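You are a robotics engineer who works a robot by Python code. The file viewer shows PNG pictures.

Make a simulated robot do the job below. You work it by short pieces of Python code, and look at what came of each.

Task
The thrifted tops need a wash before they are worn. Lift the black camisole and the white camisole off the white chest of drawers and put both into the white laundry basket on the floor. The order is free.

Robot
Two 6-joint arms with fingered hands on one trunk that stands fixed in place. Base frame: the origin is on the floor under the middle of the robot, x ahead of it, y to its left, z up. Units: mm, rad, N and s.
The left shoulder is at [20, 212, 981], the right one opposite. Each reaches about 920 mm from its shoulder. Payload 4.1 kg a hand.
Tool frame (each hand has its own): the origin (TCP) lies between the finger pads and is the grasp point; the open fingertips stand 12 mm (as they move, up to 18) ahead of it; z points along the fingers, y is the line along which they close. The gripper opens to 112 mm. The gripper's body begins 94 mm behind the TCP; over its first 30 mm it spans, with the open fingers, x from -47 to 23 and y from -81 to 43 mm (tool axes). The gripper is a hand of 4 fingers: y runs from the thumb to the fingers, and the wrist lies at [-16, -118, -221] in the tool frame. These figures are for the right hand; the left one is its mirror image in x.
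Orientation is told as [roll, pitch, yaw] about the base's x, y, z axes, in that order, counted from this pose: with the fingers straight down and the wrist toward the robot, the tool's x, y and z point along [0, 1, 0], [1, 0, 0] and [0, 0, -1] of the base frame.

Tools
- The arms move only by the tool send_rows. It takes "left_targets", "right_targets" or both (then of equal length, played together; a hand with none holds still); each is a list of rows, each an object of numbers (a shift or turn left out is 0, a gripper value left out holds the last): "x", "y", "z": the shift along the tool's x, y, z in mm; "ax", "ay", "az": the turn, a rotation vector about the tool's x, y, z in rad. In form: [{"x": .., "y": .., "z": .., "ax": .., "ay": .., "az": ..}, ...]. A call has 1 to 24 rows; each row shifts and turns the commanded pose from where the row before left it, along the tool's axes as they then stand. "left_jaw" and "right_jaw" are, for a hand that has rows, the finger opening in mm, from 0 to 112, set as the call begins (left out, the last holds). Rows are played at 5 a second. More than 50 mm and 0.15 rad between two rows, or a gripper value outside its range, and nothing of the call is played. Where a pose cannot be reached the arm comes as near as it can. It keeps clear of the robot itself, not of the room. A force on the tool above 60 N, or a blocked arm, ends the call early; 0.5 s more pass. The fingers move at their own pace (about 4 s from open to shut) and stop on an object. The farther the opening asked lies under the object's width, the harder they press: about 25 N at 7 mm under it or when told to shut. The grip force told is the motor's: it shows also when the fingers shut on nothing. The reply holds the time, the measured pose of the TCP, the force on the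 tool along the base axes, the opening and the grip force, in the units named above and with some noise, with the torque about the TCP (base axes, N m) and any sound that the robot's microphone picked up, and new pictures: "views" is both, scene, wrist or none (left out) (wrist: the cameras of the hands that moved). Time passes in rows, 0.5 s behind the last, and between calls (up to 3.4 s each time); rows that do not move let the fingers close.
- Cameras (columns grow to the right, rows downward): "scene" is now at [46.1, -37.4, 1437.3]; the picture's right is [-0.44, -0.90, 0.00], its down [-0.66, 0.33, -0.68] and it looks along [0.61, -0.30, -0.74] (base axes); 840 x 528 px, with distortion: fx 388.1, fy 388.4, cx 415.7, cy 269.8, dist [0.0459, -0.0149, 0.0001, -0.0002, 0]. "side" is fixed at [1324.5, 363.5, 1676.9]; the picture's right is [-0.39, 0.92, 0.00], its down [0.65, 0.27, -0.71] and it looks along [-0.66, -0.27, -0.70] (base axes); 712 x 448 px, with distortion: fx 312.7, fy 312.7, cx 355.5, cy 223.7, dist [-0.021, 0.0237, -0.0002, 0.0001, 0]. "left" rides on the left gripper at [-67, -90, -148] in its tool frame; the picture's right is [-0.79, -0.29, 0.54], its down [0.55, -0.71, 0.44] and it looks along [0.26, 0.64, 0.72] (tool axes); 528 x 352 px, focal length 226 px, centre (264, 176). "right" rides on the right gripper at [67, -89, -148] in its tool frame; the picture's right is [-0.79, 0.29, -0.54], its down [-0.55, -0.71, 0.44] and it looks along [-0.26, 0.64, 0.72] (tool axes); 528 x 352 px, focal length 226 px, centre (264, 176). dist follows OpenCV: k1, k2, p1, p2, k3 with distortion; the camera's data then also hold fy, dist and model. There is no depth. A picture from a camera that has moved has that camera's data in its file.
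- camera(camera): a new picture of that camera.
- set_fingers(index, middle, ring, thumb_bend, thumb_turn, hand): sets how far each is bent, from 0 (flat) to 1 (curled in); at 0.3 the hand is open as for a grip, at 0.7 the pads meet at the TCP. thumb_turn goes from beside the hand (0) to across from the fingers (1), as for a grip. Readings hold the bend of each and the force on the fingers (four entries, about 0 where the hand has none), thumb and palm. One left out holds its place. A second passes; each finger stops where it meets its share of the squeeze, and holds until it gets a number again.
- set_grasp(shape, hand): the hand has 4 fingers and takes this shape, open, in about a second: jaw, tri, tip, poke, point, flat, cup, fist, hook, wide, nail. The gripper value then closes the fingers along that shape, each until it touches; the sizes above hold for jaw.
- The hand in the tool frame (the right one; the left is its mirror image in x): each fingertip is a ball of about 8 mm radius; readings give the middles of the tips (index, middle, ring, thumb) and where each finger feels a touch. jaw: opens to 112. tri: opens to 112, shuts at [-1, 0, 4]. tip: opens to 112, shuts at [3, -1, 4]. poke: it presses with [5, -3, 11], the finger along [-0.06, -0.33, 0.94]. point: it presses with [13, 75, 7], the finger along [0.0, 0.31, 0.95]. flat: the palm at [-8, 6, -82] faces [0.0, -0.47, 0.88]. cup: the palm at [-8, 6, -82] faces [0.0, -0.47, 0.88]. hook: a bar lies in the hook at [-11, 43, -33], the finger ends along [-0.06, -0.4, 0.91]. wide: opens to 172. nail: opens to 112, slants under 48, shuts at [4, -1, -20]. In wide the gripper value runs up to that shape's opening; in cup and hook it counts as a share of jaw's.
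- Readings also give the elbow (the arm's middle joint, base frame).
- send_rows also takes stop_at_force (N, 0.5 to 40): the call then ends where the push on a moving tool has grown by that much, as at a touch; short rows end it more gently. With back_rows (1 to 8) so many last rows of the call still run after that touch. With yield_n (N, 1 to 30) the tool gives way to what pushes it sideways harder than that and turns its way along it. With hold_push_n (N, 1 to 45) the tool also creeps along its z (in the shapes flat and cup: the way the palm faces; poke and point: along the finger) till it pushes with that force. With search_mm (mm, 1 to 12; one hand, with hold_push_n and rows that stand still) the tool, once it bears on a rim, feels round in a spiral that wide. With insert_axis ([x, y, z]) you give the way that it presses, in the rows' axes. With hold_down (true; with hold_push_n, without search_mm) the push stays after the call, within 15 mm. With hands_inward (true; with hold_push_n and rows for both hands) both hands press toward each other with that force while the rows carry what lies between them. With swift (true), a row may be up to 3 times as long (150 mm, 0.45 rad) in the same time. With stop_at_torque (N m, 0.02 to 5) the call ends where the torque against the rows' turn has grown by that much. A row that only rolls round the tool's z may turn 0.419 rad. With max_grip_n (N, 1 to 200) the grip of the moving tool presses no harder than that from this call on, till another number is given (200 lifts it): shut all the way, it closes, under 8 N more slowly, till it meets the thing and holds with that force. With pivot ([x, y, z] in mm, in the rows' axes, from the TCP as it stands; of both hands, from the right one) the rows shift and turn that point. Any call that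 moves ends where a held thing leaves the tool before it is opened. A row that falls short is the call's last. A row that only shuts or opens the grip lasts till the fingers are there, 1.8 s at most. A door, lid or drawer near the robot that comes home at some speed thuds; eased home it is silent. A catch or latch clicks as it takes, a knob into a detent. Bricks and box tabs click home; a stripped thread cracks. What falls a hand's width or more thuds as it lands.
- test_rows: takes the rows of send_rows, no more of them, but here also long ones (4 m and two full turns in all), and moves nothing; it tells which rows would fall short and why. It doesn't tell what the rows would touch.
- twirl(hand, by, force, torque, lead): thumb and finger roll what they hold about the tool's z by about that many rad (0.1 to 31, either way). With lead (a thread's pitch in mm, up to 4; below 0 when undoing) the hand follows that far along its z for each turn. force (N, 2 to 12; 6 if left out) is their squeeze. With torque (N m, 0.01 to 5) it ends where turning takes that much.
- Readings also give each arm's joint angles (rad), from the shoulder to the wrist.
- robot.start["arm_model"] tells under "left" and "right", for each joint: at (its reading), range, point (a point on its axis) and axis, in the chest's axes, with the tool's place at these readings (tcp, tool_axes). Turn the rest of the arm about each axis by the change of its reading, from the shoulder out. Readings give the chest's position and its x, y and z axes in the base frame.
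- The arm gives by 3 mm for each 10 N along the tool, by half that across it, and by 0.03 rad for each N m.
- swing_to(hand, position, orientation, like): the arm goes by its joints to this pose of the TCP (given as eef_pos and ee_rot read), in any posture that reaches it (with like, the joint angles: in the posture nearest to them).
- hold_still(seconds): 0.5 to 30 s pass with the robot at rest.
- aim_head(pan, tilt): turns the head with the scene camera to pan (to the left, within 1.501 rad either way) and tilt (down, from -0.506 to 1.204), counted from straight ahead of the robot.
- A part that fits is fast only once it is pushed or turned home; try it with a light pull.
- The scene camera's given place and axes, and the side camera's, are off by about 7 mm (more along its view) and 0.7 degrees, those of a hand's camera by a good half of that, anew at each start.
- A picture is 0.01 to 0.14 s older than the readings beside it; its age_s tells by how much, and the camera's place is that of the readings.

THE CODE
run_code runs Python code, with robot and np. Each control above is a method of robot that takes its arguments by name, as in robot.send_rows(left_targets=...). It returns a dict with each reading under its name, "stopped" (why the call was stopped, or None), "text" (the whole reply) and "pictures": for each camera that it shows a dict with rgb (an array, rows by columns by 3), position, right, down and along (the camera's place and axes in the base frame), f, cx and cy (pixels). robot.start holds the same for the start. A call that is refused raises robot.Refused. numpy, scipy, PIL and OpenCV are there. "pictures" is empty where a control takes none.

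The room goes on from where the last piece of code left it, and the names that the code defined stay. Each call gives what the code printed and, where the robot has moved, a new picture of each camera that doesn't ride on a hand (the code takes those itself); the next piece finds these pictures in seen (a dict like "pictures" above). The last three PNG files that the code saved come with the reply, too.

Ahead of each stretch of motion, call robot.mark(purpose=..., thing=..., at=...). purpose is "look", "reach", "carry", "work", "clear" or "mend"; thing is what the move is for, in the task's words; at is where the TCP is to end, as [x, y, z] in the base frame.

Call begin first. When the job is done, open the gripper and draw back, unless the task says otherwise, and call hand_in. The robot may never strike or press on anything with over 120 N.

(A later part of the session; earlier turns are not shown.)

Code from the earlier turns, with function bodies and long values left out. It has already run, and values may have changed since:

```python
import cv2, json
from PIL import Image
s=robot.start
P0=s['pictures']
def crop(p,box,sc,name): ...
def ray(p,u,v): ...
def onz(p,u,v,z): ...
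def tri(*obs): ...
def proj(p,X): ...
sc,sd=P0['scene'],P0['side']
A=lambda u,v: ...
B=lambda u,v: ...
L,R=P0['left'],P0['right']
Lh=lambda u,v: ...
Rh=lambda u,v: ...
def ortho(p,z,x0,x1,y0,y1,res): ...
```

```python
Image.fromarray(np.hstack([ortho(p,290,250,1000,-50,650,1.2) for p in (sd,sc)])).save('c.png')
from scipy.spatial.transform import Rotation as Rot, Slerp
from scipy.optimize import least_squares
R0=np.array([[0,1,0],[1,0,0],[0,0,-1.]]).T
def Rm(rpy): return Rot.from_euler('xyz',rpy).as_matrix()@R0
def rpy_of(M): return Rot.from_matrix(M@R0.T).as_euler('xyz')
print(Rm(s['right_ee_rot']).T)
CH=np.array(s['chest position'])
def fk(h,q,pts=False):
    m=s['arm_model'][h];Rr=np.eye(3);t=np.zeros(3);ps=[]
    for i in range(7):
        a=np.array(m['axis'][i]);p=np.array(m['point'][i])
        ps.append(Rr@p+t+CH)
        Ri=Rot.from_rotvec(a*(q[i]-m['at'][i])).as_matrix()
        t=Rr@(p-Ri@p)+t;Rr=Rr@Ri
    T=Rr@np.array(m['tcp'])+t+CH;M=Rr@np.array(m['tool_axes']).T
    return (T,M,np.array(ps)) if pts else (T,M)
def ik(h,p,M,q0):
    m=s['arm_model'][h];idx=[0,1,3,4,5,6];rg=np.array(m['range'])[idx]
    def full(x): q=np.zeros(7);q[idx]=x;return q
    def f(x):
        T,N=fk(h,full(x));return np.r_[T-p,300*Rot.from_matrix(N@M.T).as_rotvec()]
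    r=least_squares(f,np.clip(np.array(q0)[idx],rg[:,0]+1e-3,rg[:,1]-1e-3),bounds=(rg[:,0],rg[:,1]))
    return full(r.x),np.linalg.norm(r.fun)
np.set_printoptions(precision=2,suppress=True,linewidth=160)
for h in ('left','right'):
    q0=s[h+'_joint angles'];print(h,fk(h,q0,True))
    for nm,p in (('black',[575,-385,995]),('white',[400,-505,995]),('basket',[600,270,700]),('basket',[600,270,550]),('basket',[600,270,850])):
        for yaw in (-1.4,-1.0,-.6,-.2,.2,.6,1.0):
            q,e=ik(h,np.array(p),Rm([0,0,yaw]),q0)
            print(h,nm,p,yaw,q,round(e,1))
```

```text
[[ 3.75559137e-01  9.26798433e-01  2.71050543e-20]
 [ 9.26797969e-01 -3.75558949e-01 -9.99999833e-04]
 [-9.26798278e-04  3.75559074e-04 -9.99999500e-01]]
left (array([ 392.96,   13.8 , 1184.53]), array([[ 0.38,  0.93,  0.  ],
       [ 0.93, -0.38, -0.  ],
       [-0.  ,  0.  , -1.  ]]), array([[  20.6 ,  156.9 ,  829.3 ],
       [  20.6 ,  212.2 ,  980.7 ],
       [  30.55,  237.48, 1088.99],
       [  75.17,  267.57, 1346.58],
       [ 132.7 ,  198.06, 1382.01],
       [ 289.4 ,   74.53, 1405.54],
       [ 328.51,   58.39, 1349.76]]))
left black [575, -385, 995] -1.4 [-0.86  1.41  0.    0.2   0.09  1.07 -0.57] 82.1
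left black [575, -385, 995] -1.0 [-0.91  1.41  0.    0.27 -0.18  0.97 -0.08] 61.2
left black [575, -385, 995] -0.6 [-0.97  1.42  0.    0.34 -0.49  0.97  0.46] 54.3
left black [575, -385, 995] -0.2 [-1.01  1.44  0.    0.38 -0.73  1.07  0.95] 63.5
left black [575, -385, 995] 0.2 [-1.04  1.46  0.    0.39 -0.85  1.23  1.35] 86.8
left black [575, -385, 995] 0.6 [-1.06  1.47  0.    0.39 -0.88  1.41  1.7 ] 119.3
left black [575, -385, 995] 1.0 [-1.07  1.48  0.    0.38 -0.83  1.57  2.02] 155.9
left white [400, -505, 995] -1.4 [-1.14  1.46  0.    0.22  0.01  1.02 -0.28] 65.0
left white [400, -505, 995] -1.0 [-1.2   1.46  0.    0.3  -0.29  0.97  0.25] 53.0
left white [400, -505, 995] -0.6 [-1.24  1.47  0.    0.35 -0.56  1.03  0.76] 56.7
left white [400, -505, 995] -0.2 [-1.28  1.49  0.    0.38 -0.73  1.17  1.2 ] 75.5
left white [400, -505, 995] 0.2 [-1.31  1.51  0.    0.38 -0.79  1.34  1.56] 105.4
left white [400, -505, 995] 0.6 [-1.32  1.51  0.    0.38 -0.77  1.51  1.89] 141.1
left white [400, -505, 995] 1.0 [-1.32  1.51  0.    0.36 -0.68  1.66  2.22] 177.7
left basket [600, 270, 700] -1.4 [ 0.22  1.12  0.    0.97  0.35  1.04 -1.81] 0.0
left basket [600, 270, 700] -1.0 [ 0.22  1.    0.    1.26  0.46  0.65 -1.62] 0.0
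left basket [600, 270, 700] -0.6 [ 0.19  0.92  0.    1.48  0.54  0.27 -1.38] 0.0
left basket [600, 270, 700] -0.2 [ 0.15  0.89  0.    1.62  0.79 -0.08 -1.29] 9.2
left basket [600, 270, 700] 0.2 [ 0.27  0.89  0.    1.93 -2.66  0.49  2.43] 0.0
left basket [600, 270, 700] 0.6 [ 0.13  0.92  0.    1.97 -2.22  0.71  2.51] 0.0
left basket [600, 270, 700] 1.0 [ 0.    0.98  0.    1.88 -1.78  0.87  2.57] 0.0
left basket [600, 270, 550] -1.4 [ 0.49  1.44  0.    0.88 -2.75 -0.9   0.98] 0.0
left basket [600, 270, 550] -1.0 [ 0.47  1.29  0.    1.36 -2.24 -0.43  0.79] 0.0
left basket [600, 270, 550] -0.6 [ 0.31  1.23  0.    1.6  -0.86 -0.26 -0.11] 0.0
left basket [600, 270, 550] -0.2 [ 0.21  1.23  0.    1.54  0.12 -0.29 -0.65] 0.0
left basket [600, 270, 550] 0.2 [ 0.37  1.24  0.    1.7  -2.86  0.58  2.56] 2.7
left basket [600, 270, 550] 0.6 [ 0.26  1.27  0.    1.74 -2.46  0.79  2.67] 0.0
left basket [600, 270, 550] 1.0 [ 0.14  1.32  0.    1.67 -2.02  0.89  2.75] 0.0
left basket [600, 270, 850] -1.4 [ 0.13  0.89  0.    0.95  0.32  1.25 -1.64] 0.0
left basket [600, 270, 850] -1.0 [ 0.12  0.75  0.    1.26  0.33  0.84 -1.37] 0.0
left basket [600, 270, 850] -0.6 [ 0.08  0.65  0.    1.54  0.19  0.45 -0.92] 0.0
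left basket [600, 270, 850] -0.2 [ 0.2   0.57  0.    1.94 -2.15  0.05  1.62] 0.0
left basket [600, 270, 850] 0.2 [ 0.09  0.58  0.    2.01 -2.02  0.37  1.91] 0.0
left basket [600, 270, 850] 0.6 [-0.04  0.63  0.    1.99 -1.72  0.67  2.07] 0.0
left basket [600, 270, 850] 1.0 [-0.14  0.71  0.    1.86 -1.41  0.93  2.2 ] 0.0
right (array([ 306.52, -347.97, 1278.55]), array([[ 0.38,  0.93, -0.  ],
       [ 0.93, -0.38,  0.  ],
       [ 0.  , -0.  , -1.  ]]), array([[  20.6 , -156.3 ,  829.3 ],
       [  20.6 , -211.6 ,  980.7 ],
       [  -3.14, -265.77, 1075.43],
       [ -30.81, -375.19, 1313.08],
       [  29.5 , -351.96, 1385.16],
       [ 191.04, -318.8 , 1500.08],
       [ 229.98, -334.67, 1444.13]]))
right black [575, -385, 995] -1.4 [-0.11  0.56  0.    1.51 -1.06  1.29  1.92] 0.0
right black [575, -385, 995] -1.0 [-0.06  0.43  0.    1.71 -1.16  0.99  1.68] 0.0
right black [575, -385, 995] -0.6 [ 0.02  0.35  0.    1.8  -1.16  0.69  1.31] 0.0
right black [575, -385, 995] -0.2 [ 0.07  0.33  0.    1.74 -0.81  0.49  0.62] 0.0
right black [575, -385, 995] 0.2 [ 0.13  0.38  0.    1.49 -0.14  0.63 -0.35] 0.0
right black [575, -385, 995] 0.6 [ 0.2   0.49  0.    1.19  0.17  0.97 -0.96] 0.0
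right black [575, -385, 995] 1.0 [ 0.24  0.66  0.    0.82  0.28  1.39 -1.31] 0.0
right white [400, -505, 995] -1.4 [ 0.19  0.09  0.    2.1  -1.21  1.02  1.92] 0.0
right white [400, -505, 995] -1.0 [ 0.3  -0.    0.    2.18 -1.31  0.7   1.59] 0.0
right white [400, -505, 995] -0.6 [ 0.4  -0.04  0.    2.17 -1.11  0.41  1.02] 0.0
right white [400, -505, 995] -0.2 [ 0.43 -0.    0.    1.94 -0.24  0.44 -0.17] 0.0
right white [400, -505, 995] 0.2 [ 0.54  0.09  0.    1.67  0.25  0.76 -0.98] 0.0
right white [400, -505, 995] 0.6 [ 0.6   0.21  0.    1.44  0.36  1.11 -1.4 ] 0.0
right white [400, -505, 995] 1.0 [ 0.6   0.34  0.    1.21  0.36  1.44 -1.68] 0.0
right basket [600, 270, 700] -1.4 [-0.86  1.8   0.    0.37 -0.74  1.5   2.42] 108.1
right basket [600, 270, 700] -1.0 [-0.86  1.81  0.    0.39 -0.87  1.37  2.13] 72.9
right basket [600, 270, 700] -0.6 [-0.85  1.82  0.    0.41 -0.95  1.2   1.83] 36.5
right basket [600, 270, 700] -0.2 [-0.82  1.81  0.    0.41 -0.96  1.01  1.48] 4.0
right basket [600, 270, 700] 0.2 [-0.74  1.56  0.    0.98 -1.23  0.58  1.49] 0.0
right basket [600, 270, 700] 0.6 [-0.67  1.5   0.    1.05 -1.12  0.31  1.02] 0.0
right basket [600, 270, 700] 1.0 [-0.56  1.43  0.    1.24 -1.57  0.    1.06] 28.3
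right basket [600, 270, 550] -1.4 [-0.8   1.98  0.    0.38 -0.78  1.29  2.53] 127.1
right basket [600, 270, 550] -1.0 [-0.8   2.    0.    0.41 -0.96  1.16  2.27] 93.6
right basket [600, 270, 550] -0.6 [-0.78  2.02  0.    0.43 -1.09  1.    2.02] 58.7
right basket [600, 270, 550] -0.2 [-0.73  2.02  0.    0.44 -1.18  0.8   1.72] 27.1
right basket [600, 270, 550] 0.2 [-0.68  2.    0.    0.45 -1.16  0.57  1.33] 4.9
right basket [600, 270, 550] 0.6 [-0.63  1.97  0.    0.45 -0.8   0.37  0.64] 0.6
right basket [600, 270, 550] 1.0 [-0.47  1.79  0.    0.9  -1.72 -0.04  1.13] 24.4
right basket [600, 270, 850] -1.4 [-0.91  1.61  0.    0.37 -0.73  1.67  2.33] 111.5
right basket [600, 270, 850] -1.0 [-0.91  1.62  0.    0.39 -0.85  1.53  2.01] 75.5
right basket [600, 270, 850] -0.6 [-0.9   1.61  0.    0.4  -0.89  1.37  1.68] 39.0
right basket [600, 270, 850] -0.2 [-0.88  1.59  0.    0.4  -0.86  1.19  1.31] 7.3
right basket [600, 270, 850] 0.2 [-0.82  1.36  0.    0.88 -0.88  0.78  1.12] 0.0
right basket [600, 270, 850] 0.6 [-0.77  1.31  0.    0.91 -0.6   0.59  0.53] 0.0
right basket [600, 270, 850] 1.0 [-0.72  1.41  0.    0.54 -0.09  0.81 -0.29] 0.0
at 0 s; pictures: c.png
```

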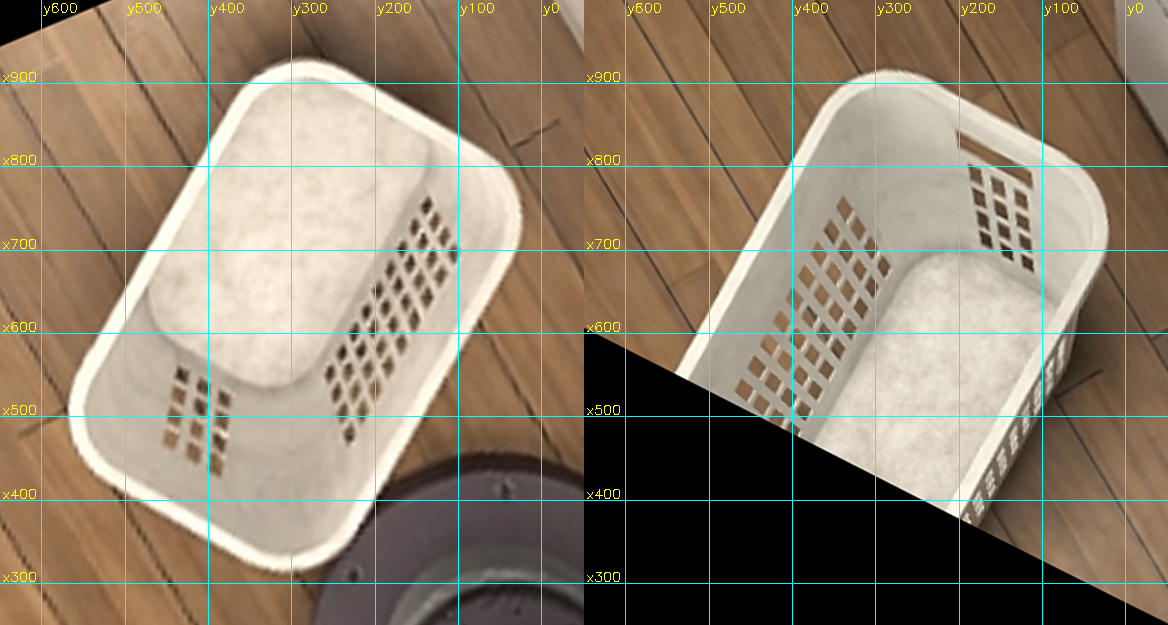

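```python
from scipy.interpolate import CubicSpline, PchipInterpolator
st=dict(s)
def upd(r):
    global st
    st.update({k:v for k,v in r.items() if k!='pictures'}); return r
def pose(h): return np.array(st[h+'_eef_pos'],float),np.array(st[h+'_ee_rot'],float)
def path(wps,n=None,step=42,rstep=.11,ease=(True,True)):
    W=np.array([np.r_[p,r] for p,r in wps],float)
    d=np.r_[0,np.cumsum(np.maximum(np.linalg.norm(np.diff(W[:,:3],axis=0),axis=1),1))]
    f=PchipInterpolator(d,W) if len(W)>2 else (lambda u:W[0]+np.outer(u/d[-1],W[1]-W[0]))
    u=np.linspace(0,d[-1],600);D=f(u)
    c=np.r_[0,np.cumsum(np.maximum(np.linalg.norm(np.diff(D[:,:3],axis=0),axis=1)/step,np.linalg.norm(np.diff(D[:,3:],axis=0),axis=1)/rstep))]
    def prof(n):
        w=np.ones(n)
        for i,v in enumerate((.35,.7)):
            if i<n:
                if ease[0]: w[i]=min(w[i],v)
                if ease[1]: w[-1-i]=min(w[-1-i],v)
        return w
    if n is None:
        n=1
        while prof(n).sum()<c[-1]: n+=1
    w=prof(n);cc=np.r_[0,np.cumsum(w)]/w.sum()*c[-1]
    return f(np.interp(cc,c,u))
def rows(D):
    out=[]
    for a,b in zip(D[:-1],D[1:]):
        Ma,Mb=Rm(a[3:]),Rm(b[3:]);t=Ma.T@(b[:3]-a[:3]);w=Rot.from_matrix(Ma.T@Mb).as_rotvec()
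        out.append(dict(zip(('x','y','z','ax','ay','az'),map(float,np.r_[t,w]))))
    return out
def chk(h,D,q=None,every=2):
    q=st[h+'_joint angles'] if q is None else q
    for i,d in enumerate(D):
        q,e=ik(h,d[:3],Rm(d[3:]),q)
        if i%every==0 or i==len(D)-1:
            ps=fk(h,q,True)[2];print(i,d,q,round(e,1),'elb',ps[3].round(),'wr',ps[5].round())
    return q
YAW=-1.02
nn=np.array([np.cos(YAW),np.sin(YAW),0]);tt=np.array([-np.sin(YAW),np.cos(YAW),0])
def dt(d,t,z): return d*nn+t*tt+np.array([0,0,z])
gw=dt(612,75,1075);print(gw)
DR=path([pose('right'),(gw+[-8,14,70],[0,0,YAW+.08]),(gw,[0,0,YAW])],n=14)
DL=path([pose('left'),([390,260,1185],[0,0,.2]),([250,490,1185],[0,0,.75])],n=14)
q=chk('right',DR);chk('left',DL)
print(robot.test_rows(right_targets=rows(DR),left_targets=rows(DL))['text'])
D2=path([(dt(612,75,1005),[0,0,YAW]),(dt(612,75,1350),[0,0,YAW])]);q=chk('right',D2,q)
D3=path([(dt(612,75,1350),[0,0,YAW]),([480,-180,1320],[0,0,-.45]),([570,170,1020],[0,0,.3]),([590,260,780],[0,0,.55]),([590,260,570],[0,0,.6])]);q=chk('right',D3,q)
```

```text
[ 384.21 -482.24 1075.  ]
0 [ 305.5  -348.7  1277.9     0.      0.     -0.39] [-0.66 -0.28  0.    1.57 -0.81  1.62  0.79] 0.0 elb [ -32. -376. 1313.] wr [ 190. -320. 1499.]
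2 [ 314.39 -363.65 1269.54    0.      0.     -0.45] [-0.58 -0.27  0.    1.58 -0.82  1.57  0.81] 0.0 elb [ -33. -370. 1315.] wr [ 201. -327. 1491.]
4 [ 331.24 -392.01 1250.02    0.      0.     -0.58] [-0.43 -0.25  0.    1.62 -0.84  1.48  0.86] 0.0 elb [ -30. -360. 1320.] wr [ 223. -341. 1471.]
6 [ 347.88 -420.05 1224.36    0.      0.     -0.71] [-0.29 -0.22  0.    1.67 -0.86  1.38  0.93] 0.0 elb [ -23. -351. 1325.] wr [ 247. -356. 1446.]
8 [ 363.84 -447.06 1189.54    0.      0.     -0.83] [-0.15 -0.18  0.    1.75 -0.89  1.27  1.04] 0.0 elb [ -11. -344. 1329.] wr [ 272. -371. 1411.]
10 [ 375.8  -467.53 1147.11    0.      0.     -0.94] [-0.03 -0.15  0.    1.85 -0.95  1.15  1.18] 0.0 elb [   2. -340. 1331.] wr [ 292. -382. 1369.]
12 [ 382.49 -479.16 1100.33    0.      0.     -1.  ] [ 0.06 -0.12  0.    1.97 -1.02  1.03  1.32] 0.0 elb [  13. -339. 1332.] wr [ 305. -389. 1322.]
14 [ 384.21 -482.24 1075.      0.      0.     -1.02] [ 0.1  -0.1   0.    2.04 -1.07  0.96  1.4 ] 0.0 elb [  18. -340. 1332.] wr [ 308. -390. 1296.]
0 [ 393.     13.2  1184.8    -0.     -0.     -0.39] [-0.93  0.15  0.    1.7  -0.59  1.04  0.68] 0.0 elb [  76.  267. 1347.] wr [ 290.   74. 1406.]
2 [ 392.9    58.54 1184.85   -0.     -0.     -0.28] [-0.89  0.08  0.    1.76 -0.64  1.07  0.75] 0.0 elb [  62.  291. 1344.] wr [ 284.  107. 1406.]
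4 [ 392.18  144.9  1184.94   -0.     -0.     -0.07] [-0.78 -0.04  0.    1.84 -0.71  1.13  0.83] 0.0 elb [  35.  327. 1336.] wr [ 275.  170. 1406.]
6 [ 390.68  231.24 1185.     -0.     -0.      0.13] [-0.63 -0.13  0.    1.86 -0.76  1.17  0.87] 0.0 elb [  11.  347. 1329.] wr [ 271.  232. 1406.]
8 [ 378.93  316.27 1185.      0.      0.      0.33] [-0.46 -0.2   0.    1.86 -0.79  1.2   0.87] 0.0 elb [ -15.  356. 1324.] wr [ 262.  293. 1406.]
10 [ 337.37  391.65 1185.      0.      0.      0.51] [-0.3  -0.31  0.    1.88 -0.81  1.22  0.86] 0.0 elb [ -55.  360. 1316.] wr [ 226.  348. 1406.]
12 [ 281.72  457.61 1185.      0.      0.      0.67] [-0.1  -0.42  0.    1.89 -0.8   1.22  0.79] 0.0 elb [ -96.  345. 1310.] wr [ 179.  397. 1406.]
14 [ 250.    490.   1185.      0.      0.      0.75] [ 0.04 -0.46  0.    1.87 -0.76  1.19  0.71] 0.0 elb [-111.  327. 1311.] wr [ 152.  422. 1406.]
every row is in reach
left fingertips at the last pose, as now bent (base frame): [[303.0, 524.0, 1180.0], [288.0, 542.0, 1180.0], [273.0, 559.0, 1184.0], [202.0, 446.0, 1182.0]]
right fingertips at the last pose, as now bent (base frame): [[428.0, -530.0, 1072.0], [409.0, -543.0, 1072.0], [389.0, -555.0, 1076.0], [351.0, -428.0, 1074.0]]
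0 [ 384.21 -482.24 1005.      0.      0.     -1.02] [ 0.22 -0.06  0.    2.24 -1.28  0.77  1.63] 0.0 elb [  34. -343. 1331.] wr [ 308. -390. 1226.]
2 [ 384.21 -482.24 1044.81    0.      0.     -1.02] [ 0.15 -0.09  0.    2.13 -1.14  0.88  1.49] 0.0 elb [  23. -340. 1332.] wr [ 308. -390. 1266.]
4 [ 384.21 -482.24 1120.63    0.      0.     -1.02] [ 0.03 -0.11  0.    1.89 -0.99  1.1   1.28] 0.0 elb [  16. -340. 1332.] wr [ 308. -390. 1342.]
6 [ 384.21 -482.24 1196.46    0.      0.     -1.02] [-0.07 -0.07  0.    1.6  -0.92  1.33  1.12] 0.0 elb [  29. -339. 1332.] wr [ 308. -390. 1418.]
8 [ 384.21 -482.24 1272.28    0.      0.     -1.02] [-0.16  0.03  0.    1.21 -0.92  1.58  0.95] 0.0 elb [  67. -332. 1332.] wr [ 308. -390. 1494.]
10 [ 384.21 -482.24 1336.73    0.      0.     -1.02] [-0.22  0.33  0.    0.44 -1.01  1.89  0.59] 0.0 elb [ 173. -296. 1312.] wr [ 308. -390. 1558.]
11 [ 384.21 -482.24 1350.      0.      0.     -1.02] [-0.24  0.34  0.    0.4  -1.04  1.9   0.57] 9.1 elb [ 175. -292. 1312.] wr [ 302. -386. 1563.]
0 [ 384.21 -482.24 1350.      0.      0.     -1.02] [-0.24  0.34  0.    0.4  -1.04  1.9   0.57] 9.1 elb [ 175. -292. 1312.] wr [ 302. -386. 1563.]
2 [ 397.77 -441.56 1349.4     0.      0.     -0.95] [-0.33  0.37  0.    0.4  -1.04  1.92  0.58] 4.4 elb [ 179. -275. 1314.] wr [ 312. -353. 1567.]
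4 [ 423.29 -364.1  1345.06    0.      0.     -0.8 ] [-0.49  0.35  0.    0.58 -1.    1.9   0.7 ] 0.0 elb [ 162. -256. 1324.] wr [ 329. -290. 1566.]
6 [ 448.05 -286.69 1336.89    0.      0.     -0.66] [-0.61  0.37  0.    0.68 -0.95  1.85  0.78] 0.0 elb [ 159. -235. 1327.] wr [ 344. -227. 1558.]
8 [ 471.56 -209.34 1325.25    0.      0.     -0.51] [-0.7   0.45  0.    0.68 -0.9   1.81  0.79] 0.0 elb [ 169. -203. 1324.] wr [ 360. -166. 1547.]
10 [ 493.05 -133.06 1306.21    0.      0.     -0.36] [-0.77  0.53  0.    0.68 -0.83  1.74  0.78] 0.0 elb [ 179. -172. 1317.] wr [ 376. -107. 1528.]
12 [ 511.91  -62.89 1269.19    0.      0.     -0.21] [-0.81  0.56  0.    0.83 -0.77  1.58  0.82] 0.0 elb [ 179. -158. 1315.] wr [ 393.  -54. 1491.]
14 [ 528.47    0.8  1220.9     0.      0.     -0.08] [-0.82  0.6   0.    0.97 -0.73  1.39  0.85] 0.0 elb [ 184. -144. 1310.] wr [ 409.   -6. 1442.]
16 [ 543.14   58.81 1165.34    0.      0.      0.04] [-0.83  0.67  0.    1.08 -0.71  1.21  0.87] 0.0 elb [ 195. -125. 1300.] wr [ 426.   37. 1387.]
18 [ 556.11  111.53 1104.35    0.      0.      0.16] [-0.83  0.75  0.    1.16 -0.71  1.03  0.87] 0.0 elb [ 211. -102. 1283.] wr [ 442.   76. 1326.]
20 [ 567.33  158.54 1038.54    0.      0.      0.27] [-0.82  0.86  0.    1.2  -0.73  0.86  0.86] 0.0 elb [ 230.  -76. 1260.] wr [ 458.  111. 1260.]
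22 [576.69 199.47 968.49   0.     0.     0.37] [-0.8   0.98  0.    1.22 -0.77  0.71  0.86] 0.0 elb [ 250.  -49. 1228.] wr [ 473.  141. 1190.]
24 [584.42 234.38 895.1    0.     0.     0.46] [-0.78  1.12  0.    1.19 -0.82  0.57  0.86] 0.0 elb [ 270.  -23. 1186.] wr [ 486.  167. 1116.]
26 [589.34 256.92 816.92   0.     0.     0.53] [-0.75  1.27  0.    1.17 -0.93  0.44  0.92] 0.0 elb [ 289.   -4. 1138.] wr [ 496.  183. 1038.]
28 [590.   260.   735.41   0.     0.     0.57] [-0.68  1.38  0.    1.21 -1.28  0.31  1.21] 0.0 elb [ 311.   -3. 1092.] wr [499. 183. 957.]
30 [590.   260.   653.73   0.     0.     0.59] [-0.6   1.54  0.    1.16 -1.64  0.25  1.5 ] 0.0 elb [ 329.   -6. 1031.] wr [501. 181. 875.]
32 [590.   260.   584.29   0.     0.     0.6 ] [-0.55  1.7   0.    1.01 -1.76  0.23  1.56] 0.0 elb [331.  -4. 966.] wr [502. 180. 806.]
33 [590.  260.  570.    0.    0.    0.6] [-0.54  1.74  0.    0.96 -1.75  0.22  1.55] 0.0 elb [330.  -3. 951.] wr [502. 180. 791.]
at 0 s; pictures: scene, side
```

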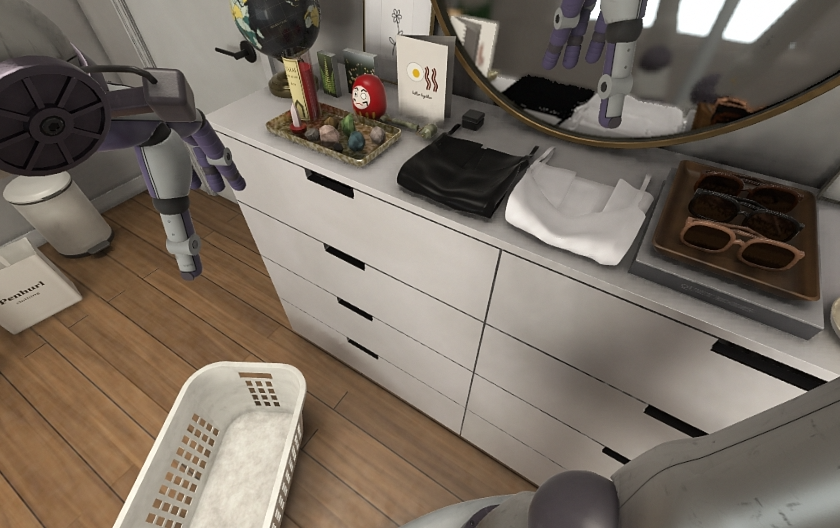

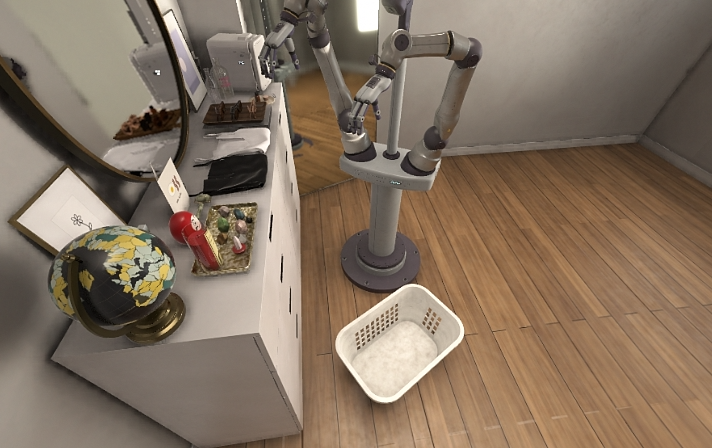

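```python
robot.mark(purpose='reach',thing='white camisole',at=[384,-482,1003])
r=upd(robot.send_rows(right_targets=rows(DR),left_targets=rows(DL),right_jaw=104,views='both'))
print(r['text'])
P1=r['pictures']
def tips(h='right'):
    p,rp=pose(h);return p+np.array(st[h+'_fingertips'])@Rm(rp).T
def over(p,pts,name,scale=2,box=None):
    im=np.asarray(p['rgb']).astype(np.uint8)
    im=cv2.resize(im,None,fx=scale,fy=scale,interpolation=cv2.INTER_CUBIC)
    if len(pts):
        for u,v in proj(p,pts): cv2.circle(im,(int((u+.5)*scale),int((v+.5)*scale)),4,(255,0,0),-1)
    if box: im=im[box[1]*scale:box[3]*scale,box[0]*scale:box[2]*scale]
    Image.fromarray(im).save(name)
T=tips();T[:,2]=992
over(P1['right'],T,'a.png');over(P1['scene'],T,'b.png',3,(370,60,760,320))
```

```text
clock: 3.3
left_eef_pos: [251.1, 493.3, 1181.6]
left_ee_rot: [-0.007, -0.002, 0.747]
left_ft_force: [0.0, 0.9, 0.4]
left_torque: [0.04, 0.0, 0.0]
left_width: 111.9
left_finger_force: 0.1
left_shape: jaw
left_bend: [0.3, 0.3, 0.3, 0.3, 0.97]
left_finger forces: [0.1, 0.0, 0.0, 0.0, 0.1, 0.1]
left_fingertips: [[-12.0, 62.6, 4.5], [11.3, 64.1, 3.9], [33.5, 64.1, -0.5], [0.5, -63.2, 2.0]]
left_joint angles: [0.068, -0.457, 0.0, 1.88, -0.747, 1.166, 0.696]
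left_elbow: [-111.3, 324.6, 1310.9]
right_eef_pos: [382.9, -482.7, 1075.7]
right_ee_rot: [0.002, -0.006, -1.017]
right_ft_force: [-0.6, 0.0, -1.0]
right_torque: [0.0, 0.04, -0.01]
right_width: 105.4
right_finger_force: 0.0
right_shape: jaw
right_bend: [0.32, 0.33, 0.33, 0.32, 0.98]
right_finger forces: [0.0, 0.0, 0.0, 0.1, 0.1, 0.0]
right_fingertips: [[12.2, 60.6, 5.2], [-11.3, 60.3, 5.1], [-33.6, 59.8, -0.2], [0.1, -60.8, 2.0]]
right_joint angles: [0.101, -0.106, 0.0, 2.046, -1.073, 0.962, 1.4]
right_elbow: [15.5, -340.7, 1331.3]
left joints allow a turn about the tool's z of: [1.745, -1.396]
right joints allow a turn about the tool's z of: [1.571, -2.443]
chest position: [0.6, 0.3, 980.7]
chest axes: [[1.0, 0.0, 0.0], [0.0, 1.0, 0.0], [0.0, 0.0, 1.0]]
head pan, tilt: [-0.457, 0.829]
at 3 s; pictures: scene, side, a.png, b.png
```

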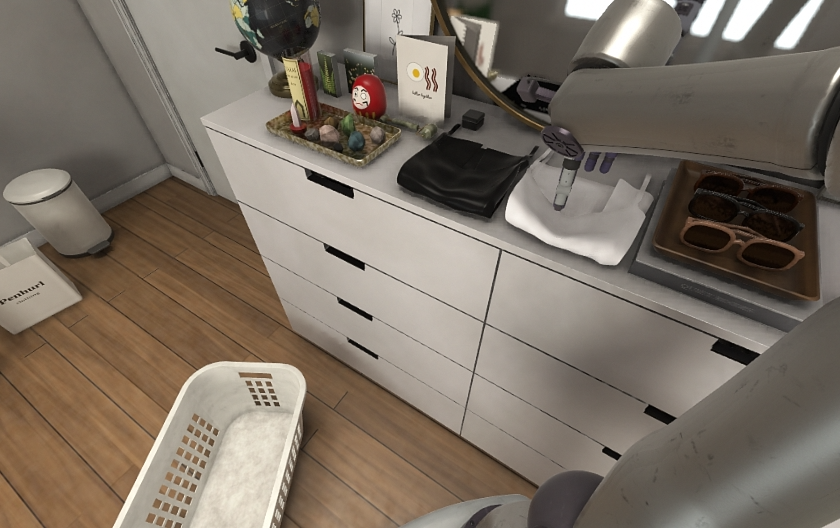

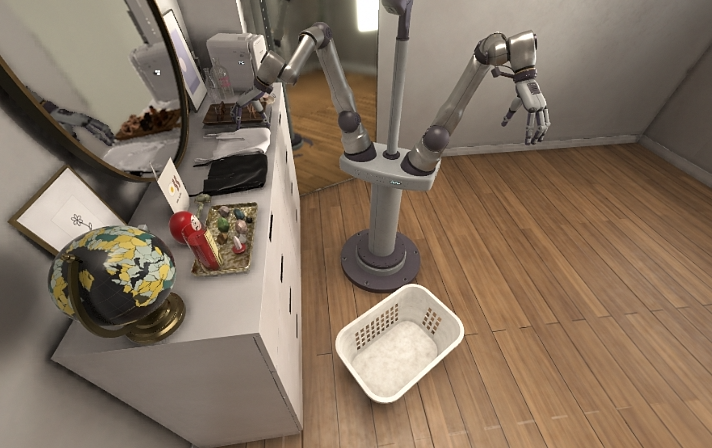

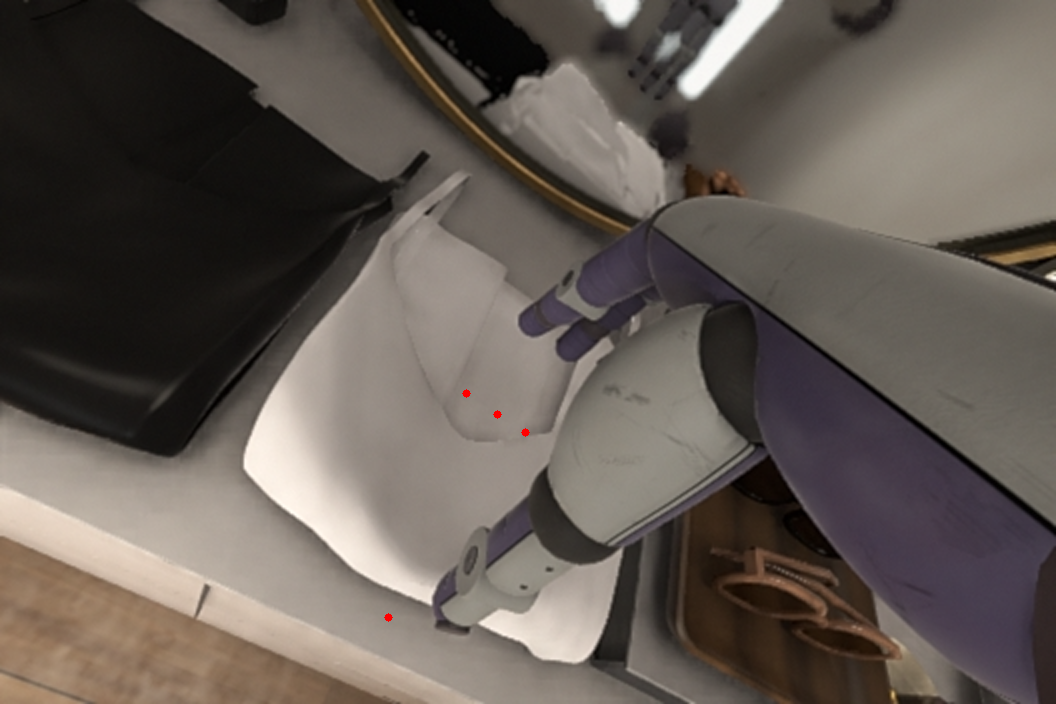

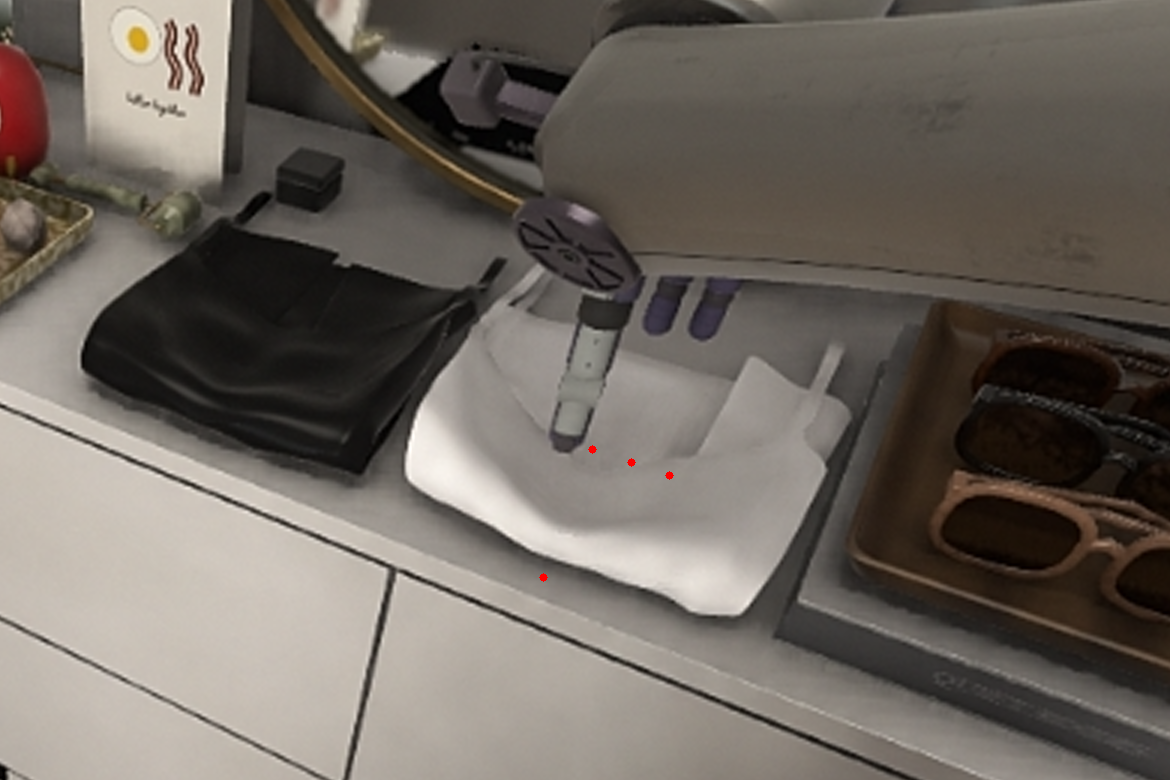

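```python
R1=lambda u,v:(P1['right'],u/2-.25,v/2-.25)
print(tri(A(668,226),R1(424,154),B(218,381)),tri(A(455,232),R1(262,98)),tri(A(1035,726),R1(592,668)),tri(A(525,641),R1(206,586),Rh(385,447)))
r=upd(robot.send_rows(right_targets=[{'z':20,'y':1},{'z':20,'y':1},{'z':15},{'z':8},{'z':5},{'z':4},{'z':4},{'z':4},{'z':4},{'z':4}],stop_at_force=5,views='both'))
print(r['text']);P2=r['pictures']
over(P2['right'],[],'a.png');over(P2['side'],[],'b.png',5,(150,60,330,220))
```

```text
(array([ 621.3, -616.6,  987.1]), [5.5, 5.4, 1.0]) (array([ 667.3, -511.1,  989.1]), [5.1, 5.1]) (array([ 264. , -504.4,  996.5]), [0.3, 0.3]) (array([ 404.4, -377.9,  969.8]), [3.2, 3.4, 4.2])
clock: 7.8
left_eef_pos: [251.3, 493.0, 1181.5]
left_ee_rot: [-0.003, -0.003, 0.748]
left_ft_force: [0.4, 0.3, 0.3]
left_torque: [-0.01, 0.0, -0.05]
left_width: 111.9
left_finger_force: 0.0
left_shape: jaw
left_bend: [0.3, 0.3, 0.3, 0.3, 0.97]
left_finger forces: [0.0, 0.1, 0.1, 0.0, 0.0, 0.0]
left_fingertips: [[-12.0, 62.6, 4.5], [11.3, 64.1, 3.9], [33.5, 64.1, -0.5], [0.5, -63.2, 2.0]]
left_joint angles: [0.065, -0.457, 0.0, 1.88, -0.75, 1.168, 0.698]
left_elbow: [-111.3, 324.6, 1310.9]
right_eef_pos: [386.4, -484.1, 990.7]
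right_ee_rot: [0.002, -0.007, -1.016]
right_ft_force: [0.0, -0.1, 0.7]
right_torque: [-0.07, -0.01, -0.01]
right_width: 102.8
right_finger_force: 0.2
right_shape: jaw
right_bend: [0.33, 0.33, 0.33, 0.32, 0.98]
right_finger forces: [0.0, 0.0, 0.0, 0.1, 0.0, 0.0]
right_fingertips: [[12.5, 59.2, 4.5], [-11.3, 60.3, 5.1], [-33.6, 59.8, -0.2], [0.1, -60.8, 2.0]]
right_joint angles: [0.257, -0.042, 0.0, 2.276, -1.361, 0.728, 1.709]
right_elbow: [37.0, -345.5, 1329.5]
right joints allow a turn about the tool's z of: [2.094, -0.524]
chest position: [0.6, 0.3, 980.7]
chest axes: [[1.0, 0.0, 0.0], [0.0, 1.0, 0.0], [0.0, 0.0, 1.0]]
head pan, tilt: [-0.457, 0.829]
stopped in row 10 (right hand): the force on the tool changed by as much as was asked; the commanded pose now lies on the row's line, as far along as the tool got
Traceback (most recent call last):
  File "code7", line 6, in <module>
    over(P2['right'],[],'a.png');over(P2['side'],[],'b.png',5,(150,60,330,220))
                                      ~~^^^^^^^^
KeyError: 'side'
at 8 s; pictures: scene, side, a.png
```

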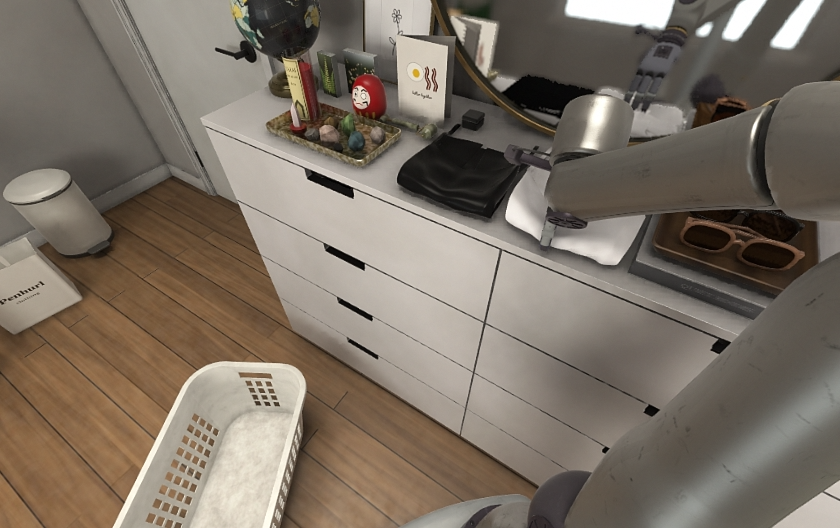

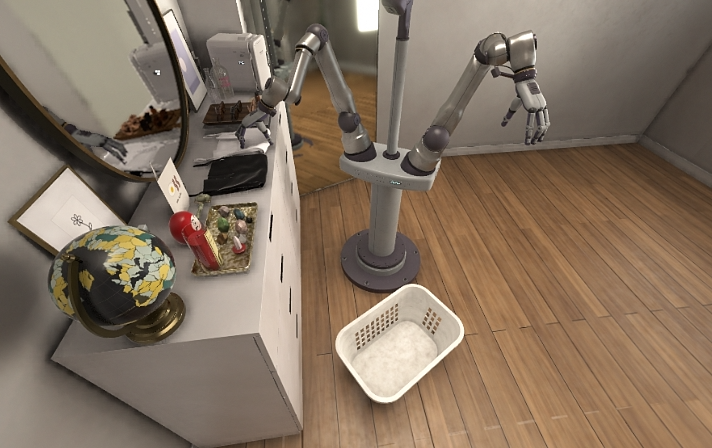

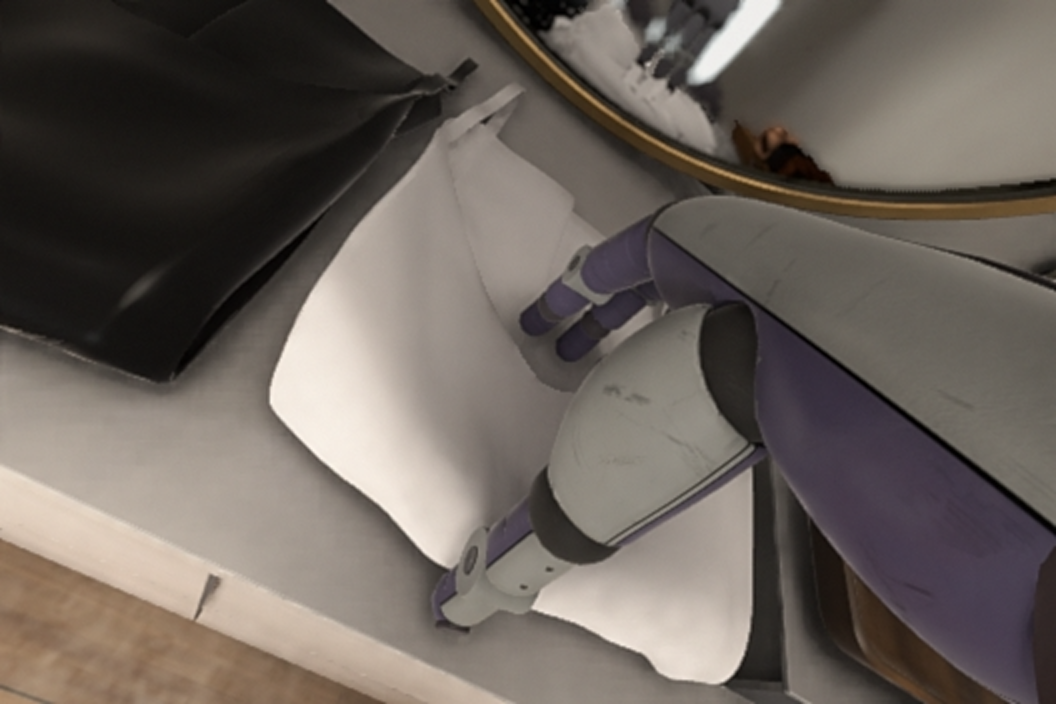

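```python
r=upd(robot.send_rows(right_targets=[{}]*18,right_jaw=0,hold_push_n=3,views='both'))
def brief(r,h='right'):
    print('\n'.join(l for l in r['text'].split('\n') if not l.startswith(('left','chest','head'))))
brief(r);P3=r['pictures']
over(P3['right'],[],'a.png')
def cam(n):
    c=robot.camera(camera=n);return c['pictures'][n]
over(cam('side'),[],'b.png',5,(150,60,330,220))
```

```text
clock: 16.0
right_eef_pos: [387.0, -484.1, 992.9]
right_ee_rot: [0.002, -0.006, -1.019]
right_ft_force: [0.6, 0.8, 3.4]
right_mean force: [0.4, 0.11, 3.23]
right_torque: [-0.01, 0.01, 0.01]
right_width: 0.0
right_finger_force: 25.3
right_shape: jaw
right_bend: [0.71, 0.71, 0.72, 0.65, 1.0]
right_finger forces: [0.1, 0.0, 0.1, 0.0, 0.0, 0.0]
right_fingertips: [[6.0, 1.7, 4.2], [-11.1, 2.6, 4.7], [-28.7, 2.7, 0.8], [0.7, -16.6, 2.9]]
right_joint angles: [0.251, -0.044, 0.0, 2.269, -1.346, 0.733, 1.695]
right_elbow: [38.7, -342.8, 1328.5]
right joints allow a turn about the tool's z of: [2.094, -0.524]
at 16 s; pictures: scene, side, a.png, b.png
```

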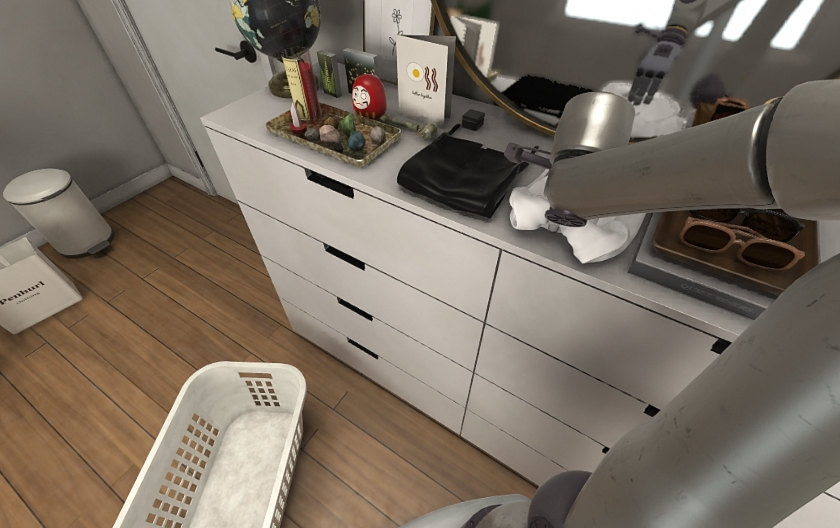

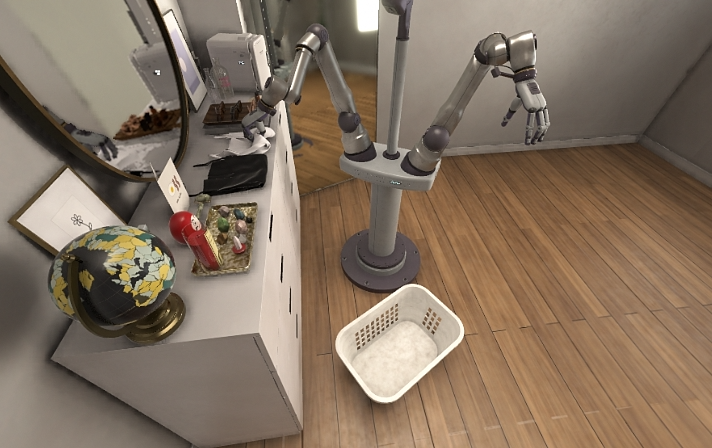

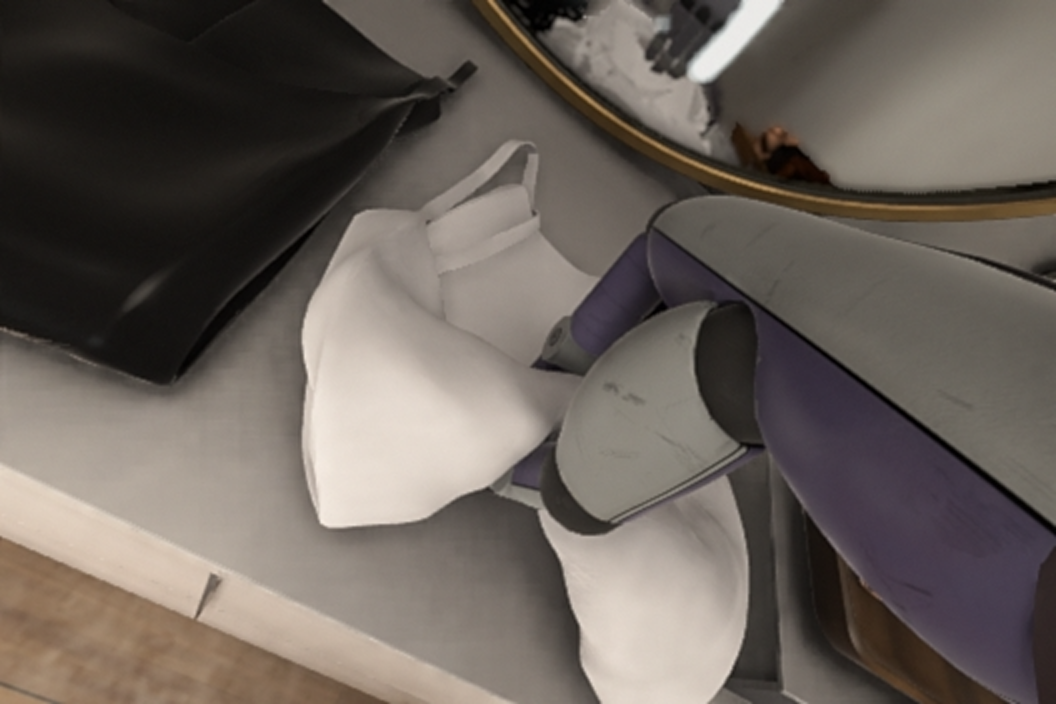

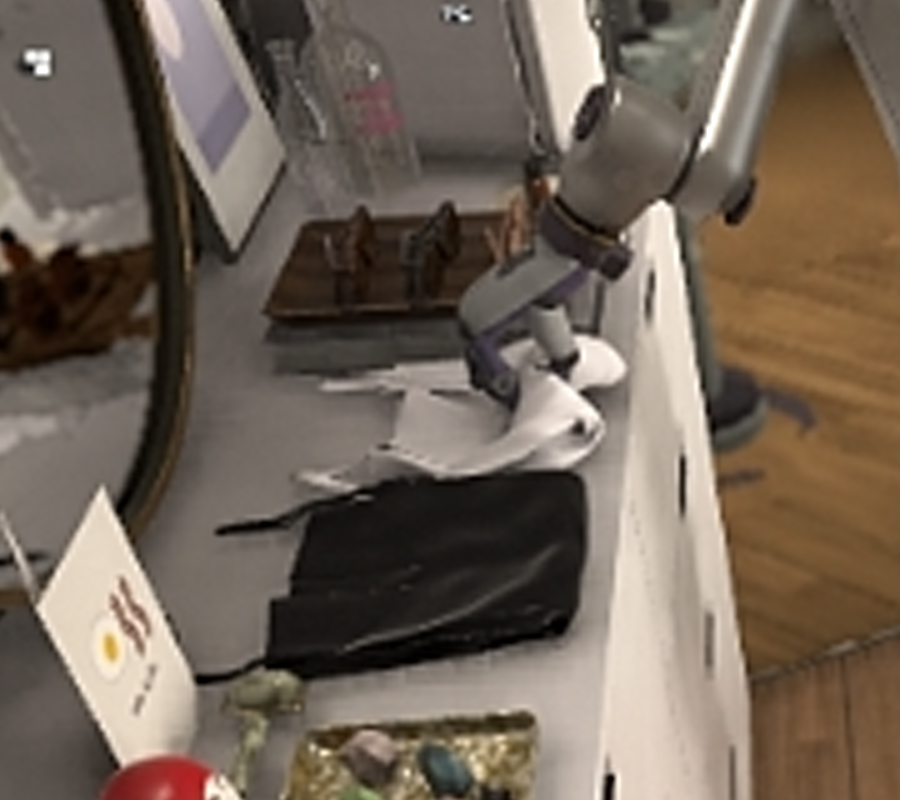

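```python
robot.mark(purpose='carry',thing='white camisole',at=[590,270,560])
p,rp=pose('right')
D=path([(p,rp),(p+[0,0,180],[0,0,YAW]),(p+[-5,20,280],[0,0,YAW+.05])],step=30)
r=upd(robot.send_rows(right_targets=rows(D),views='both'));brief(r);P4=r['pictures']
over(P4['right'],[],'a.png');over(cam('side'),[],'b.png',4,(150,0,400,220))
```

```text
clock: 18.9
right_eef_pos: [383.4, -464.5, 1272.1]
right_ee_rot: [0.0, 0.002, -0.973]
right_ft_force: [0.0, 0.2, 0.0]
right_torque: [-0.04, 0.02, -0.01]
right_width: 0.0
right_finger_force: 24.8
right_shape: jaw
right_bend: [0.71, 0.71, 0.72, 0.65, 1.0]
right_finger forces: [0.0, 0.0, 0.0, 0.0, 0.1, 0.0]
right_fingertips: [[6.0, 1.7, 4.2], [-11.1, 2.6, 4.7], [-28.7, 2.7, 0.8], [0.7, -16.6, 2.9]]
right_joint angles: [-0.206, 0.007, 0.0, 1.26, -0.916, 1.574, 0.956]
right_elbow: [56.2, -333.2, 1334.7]
right joints allow a turn about the tool's z of: [0.698, -1.396]
at 19 s; pictures: scene, side, a.png, b.png
```

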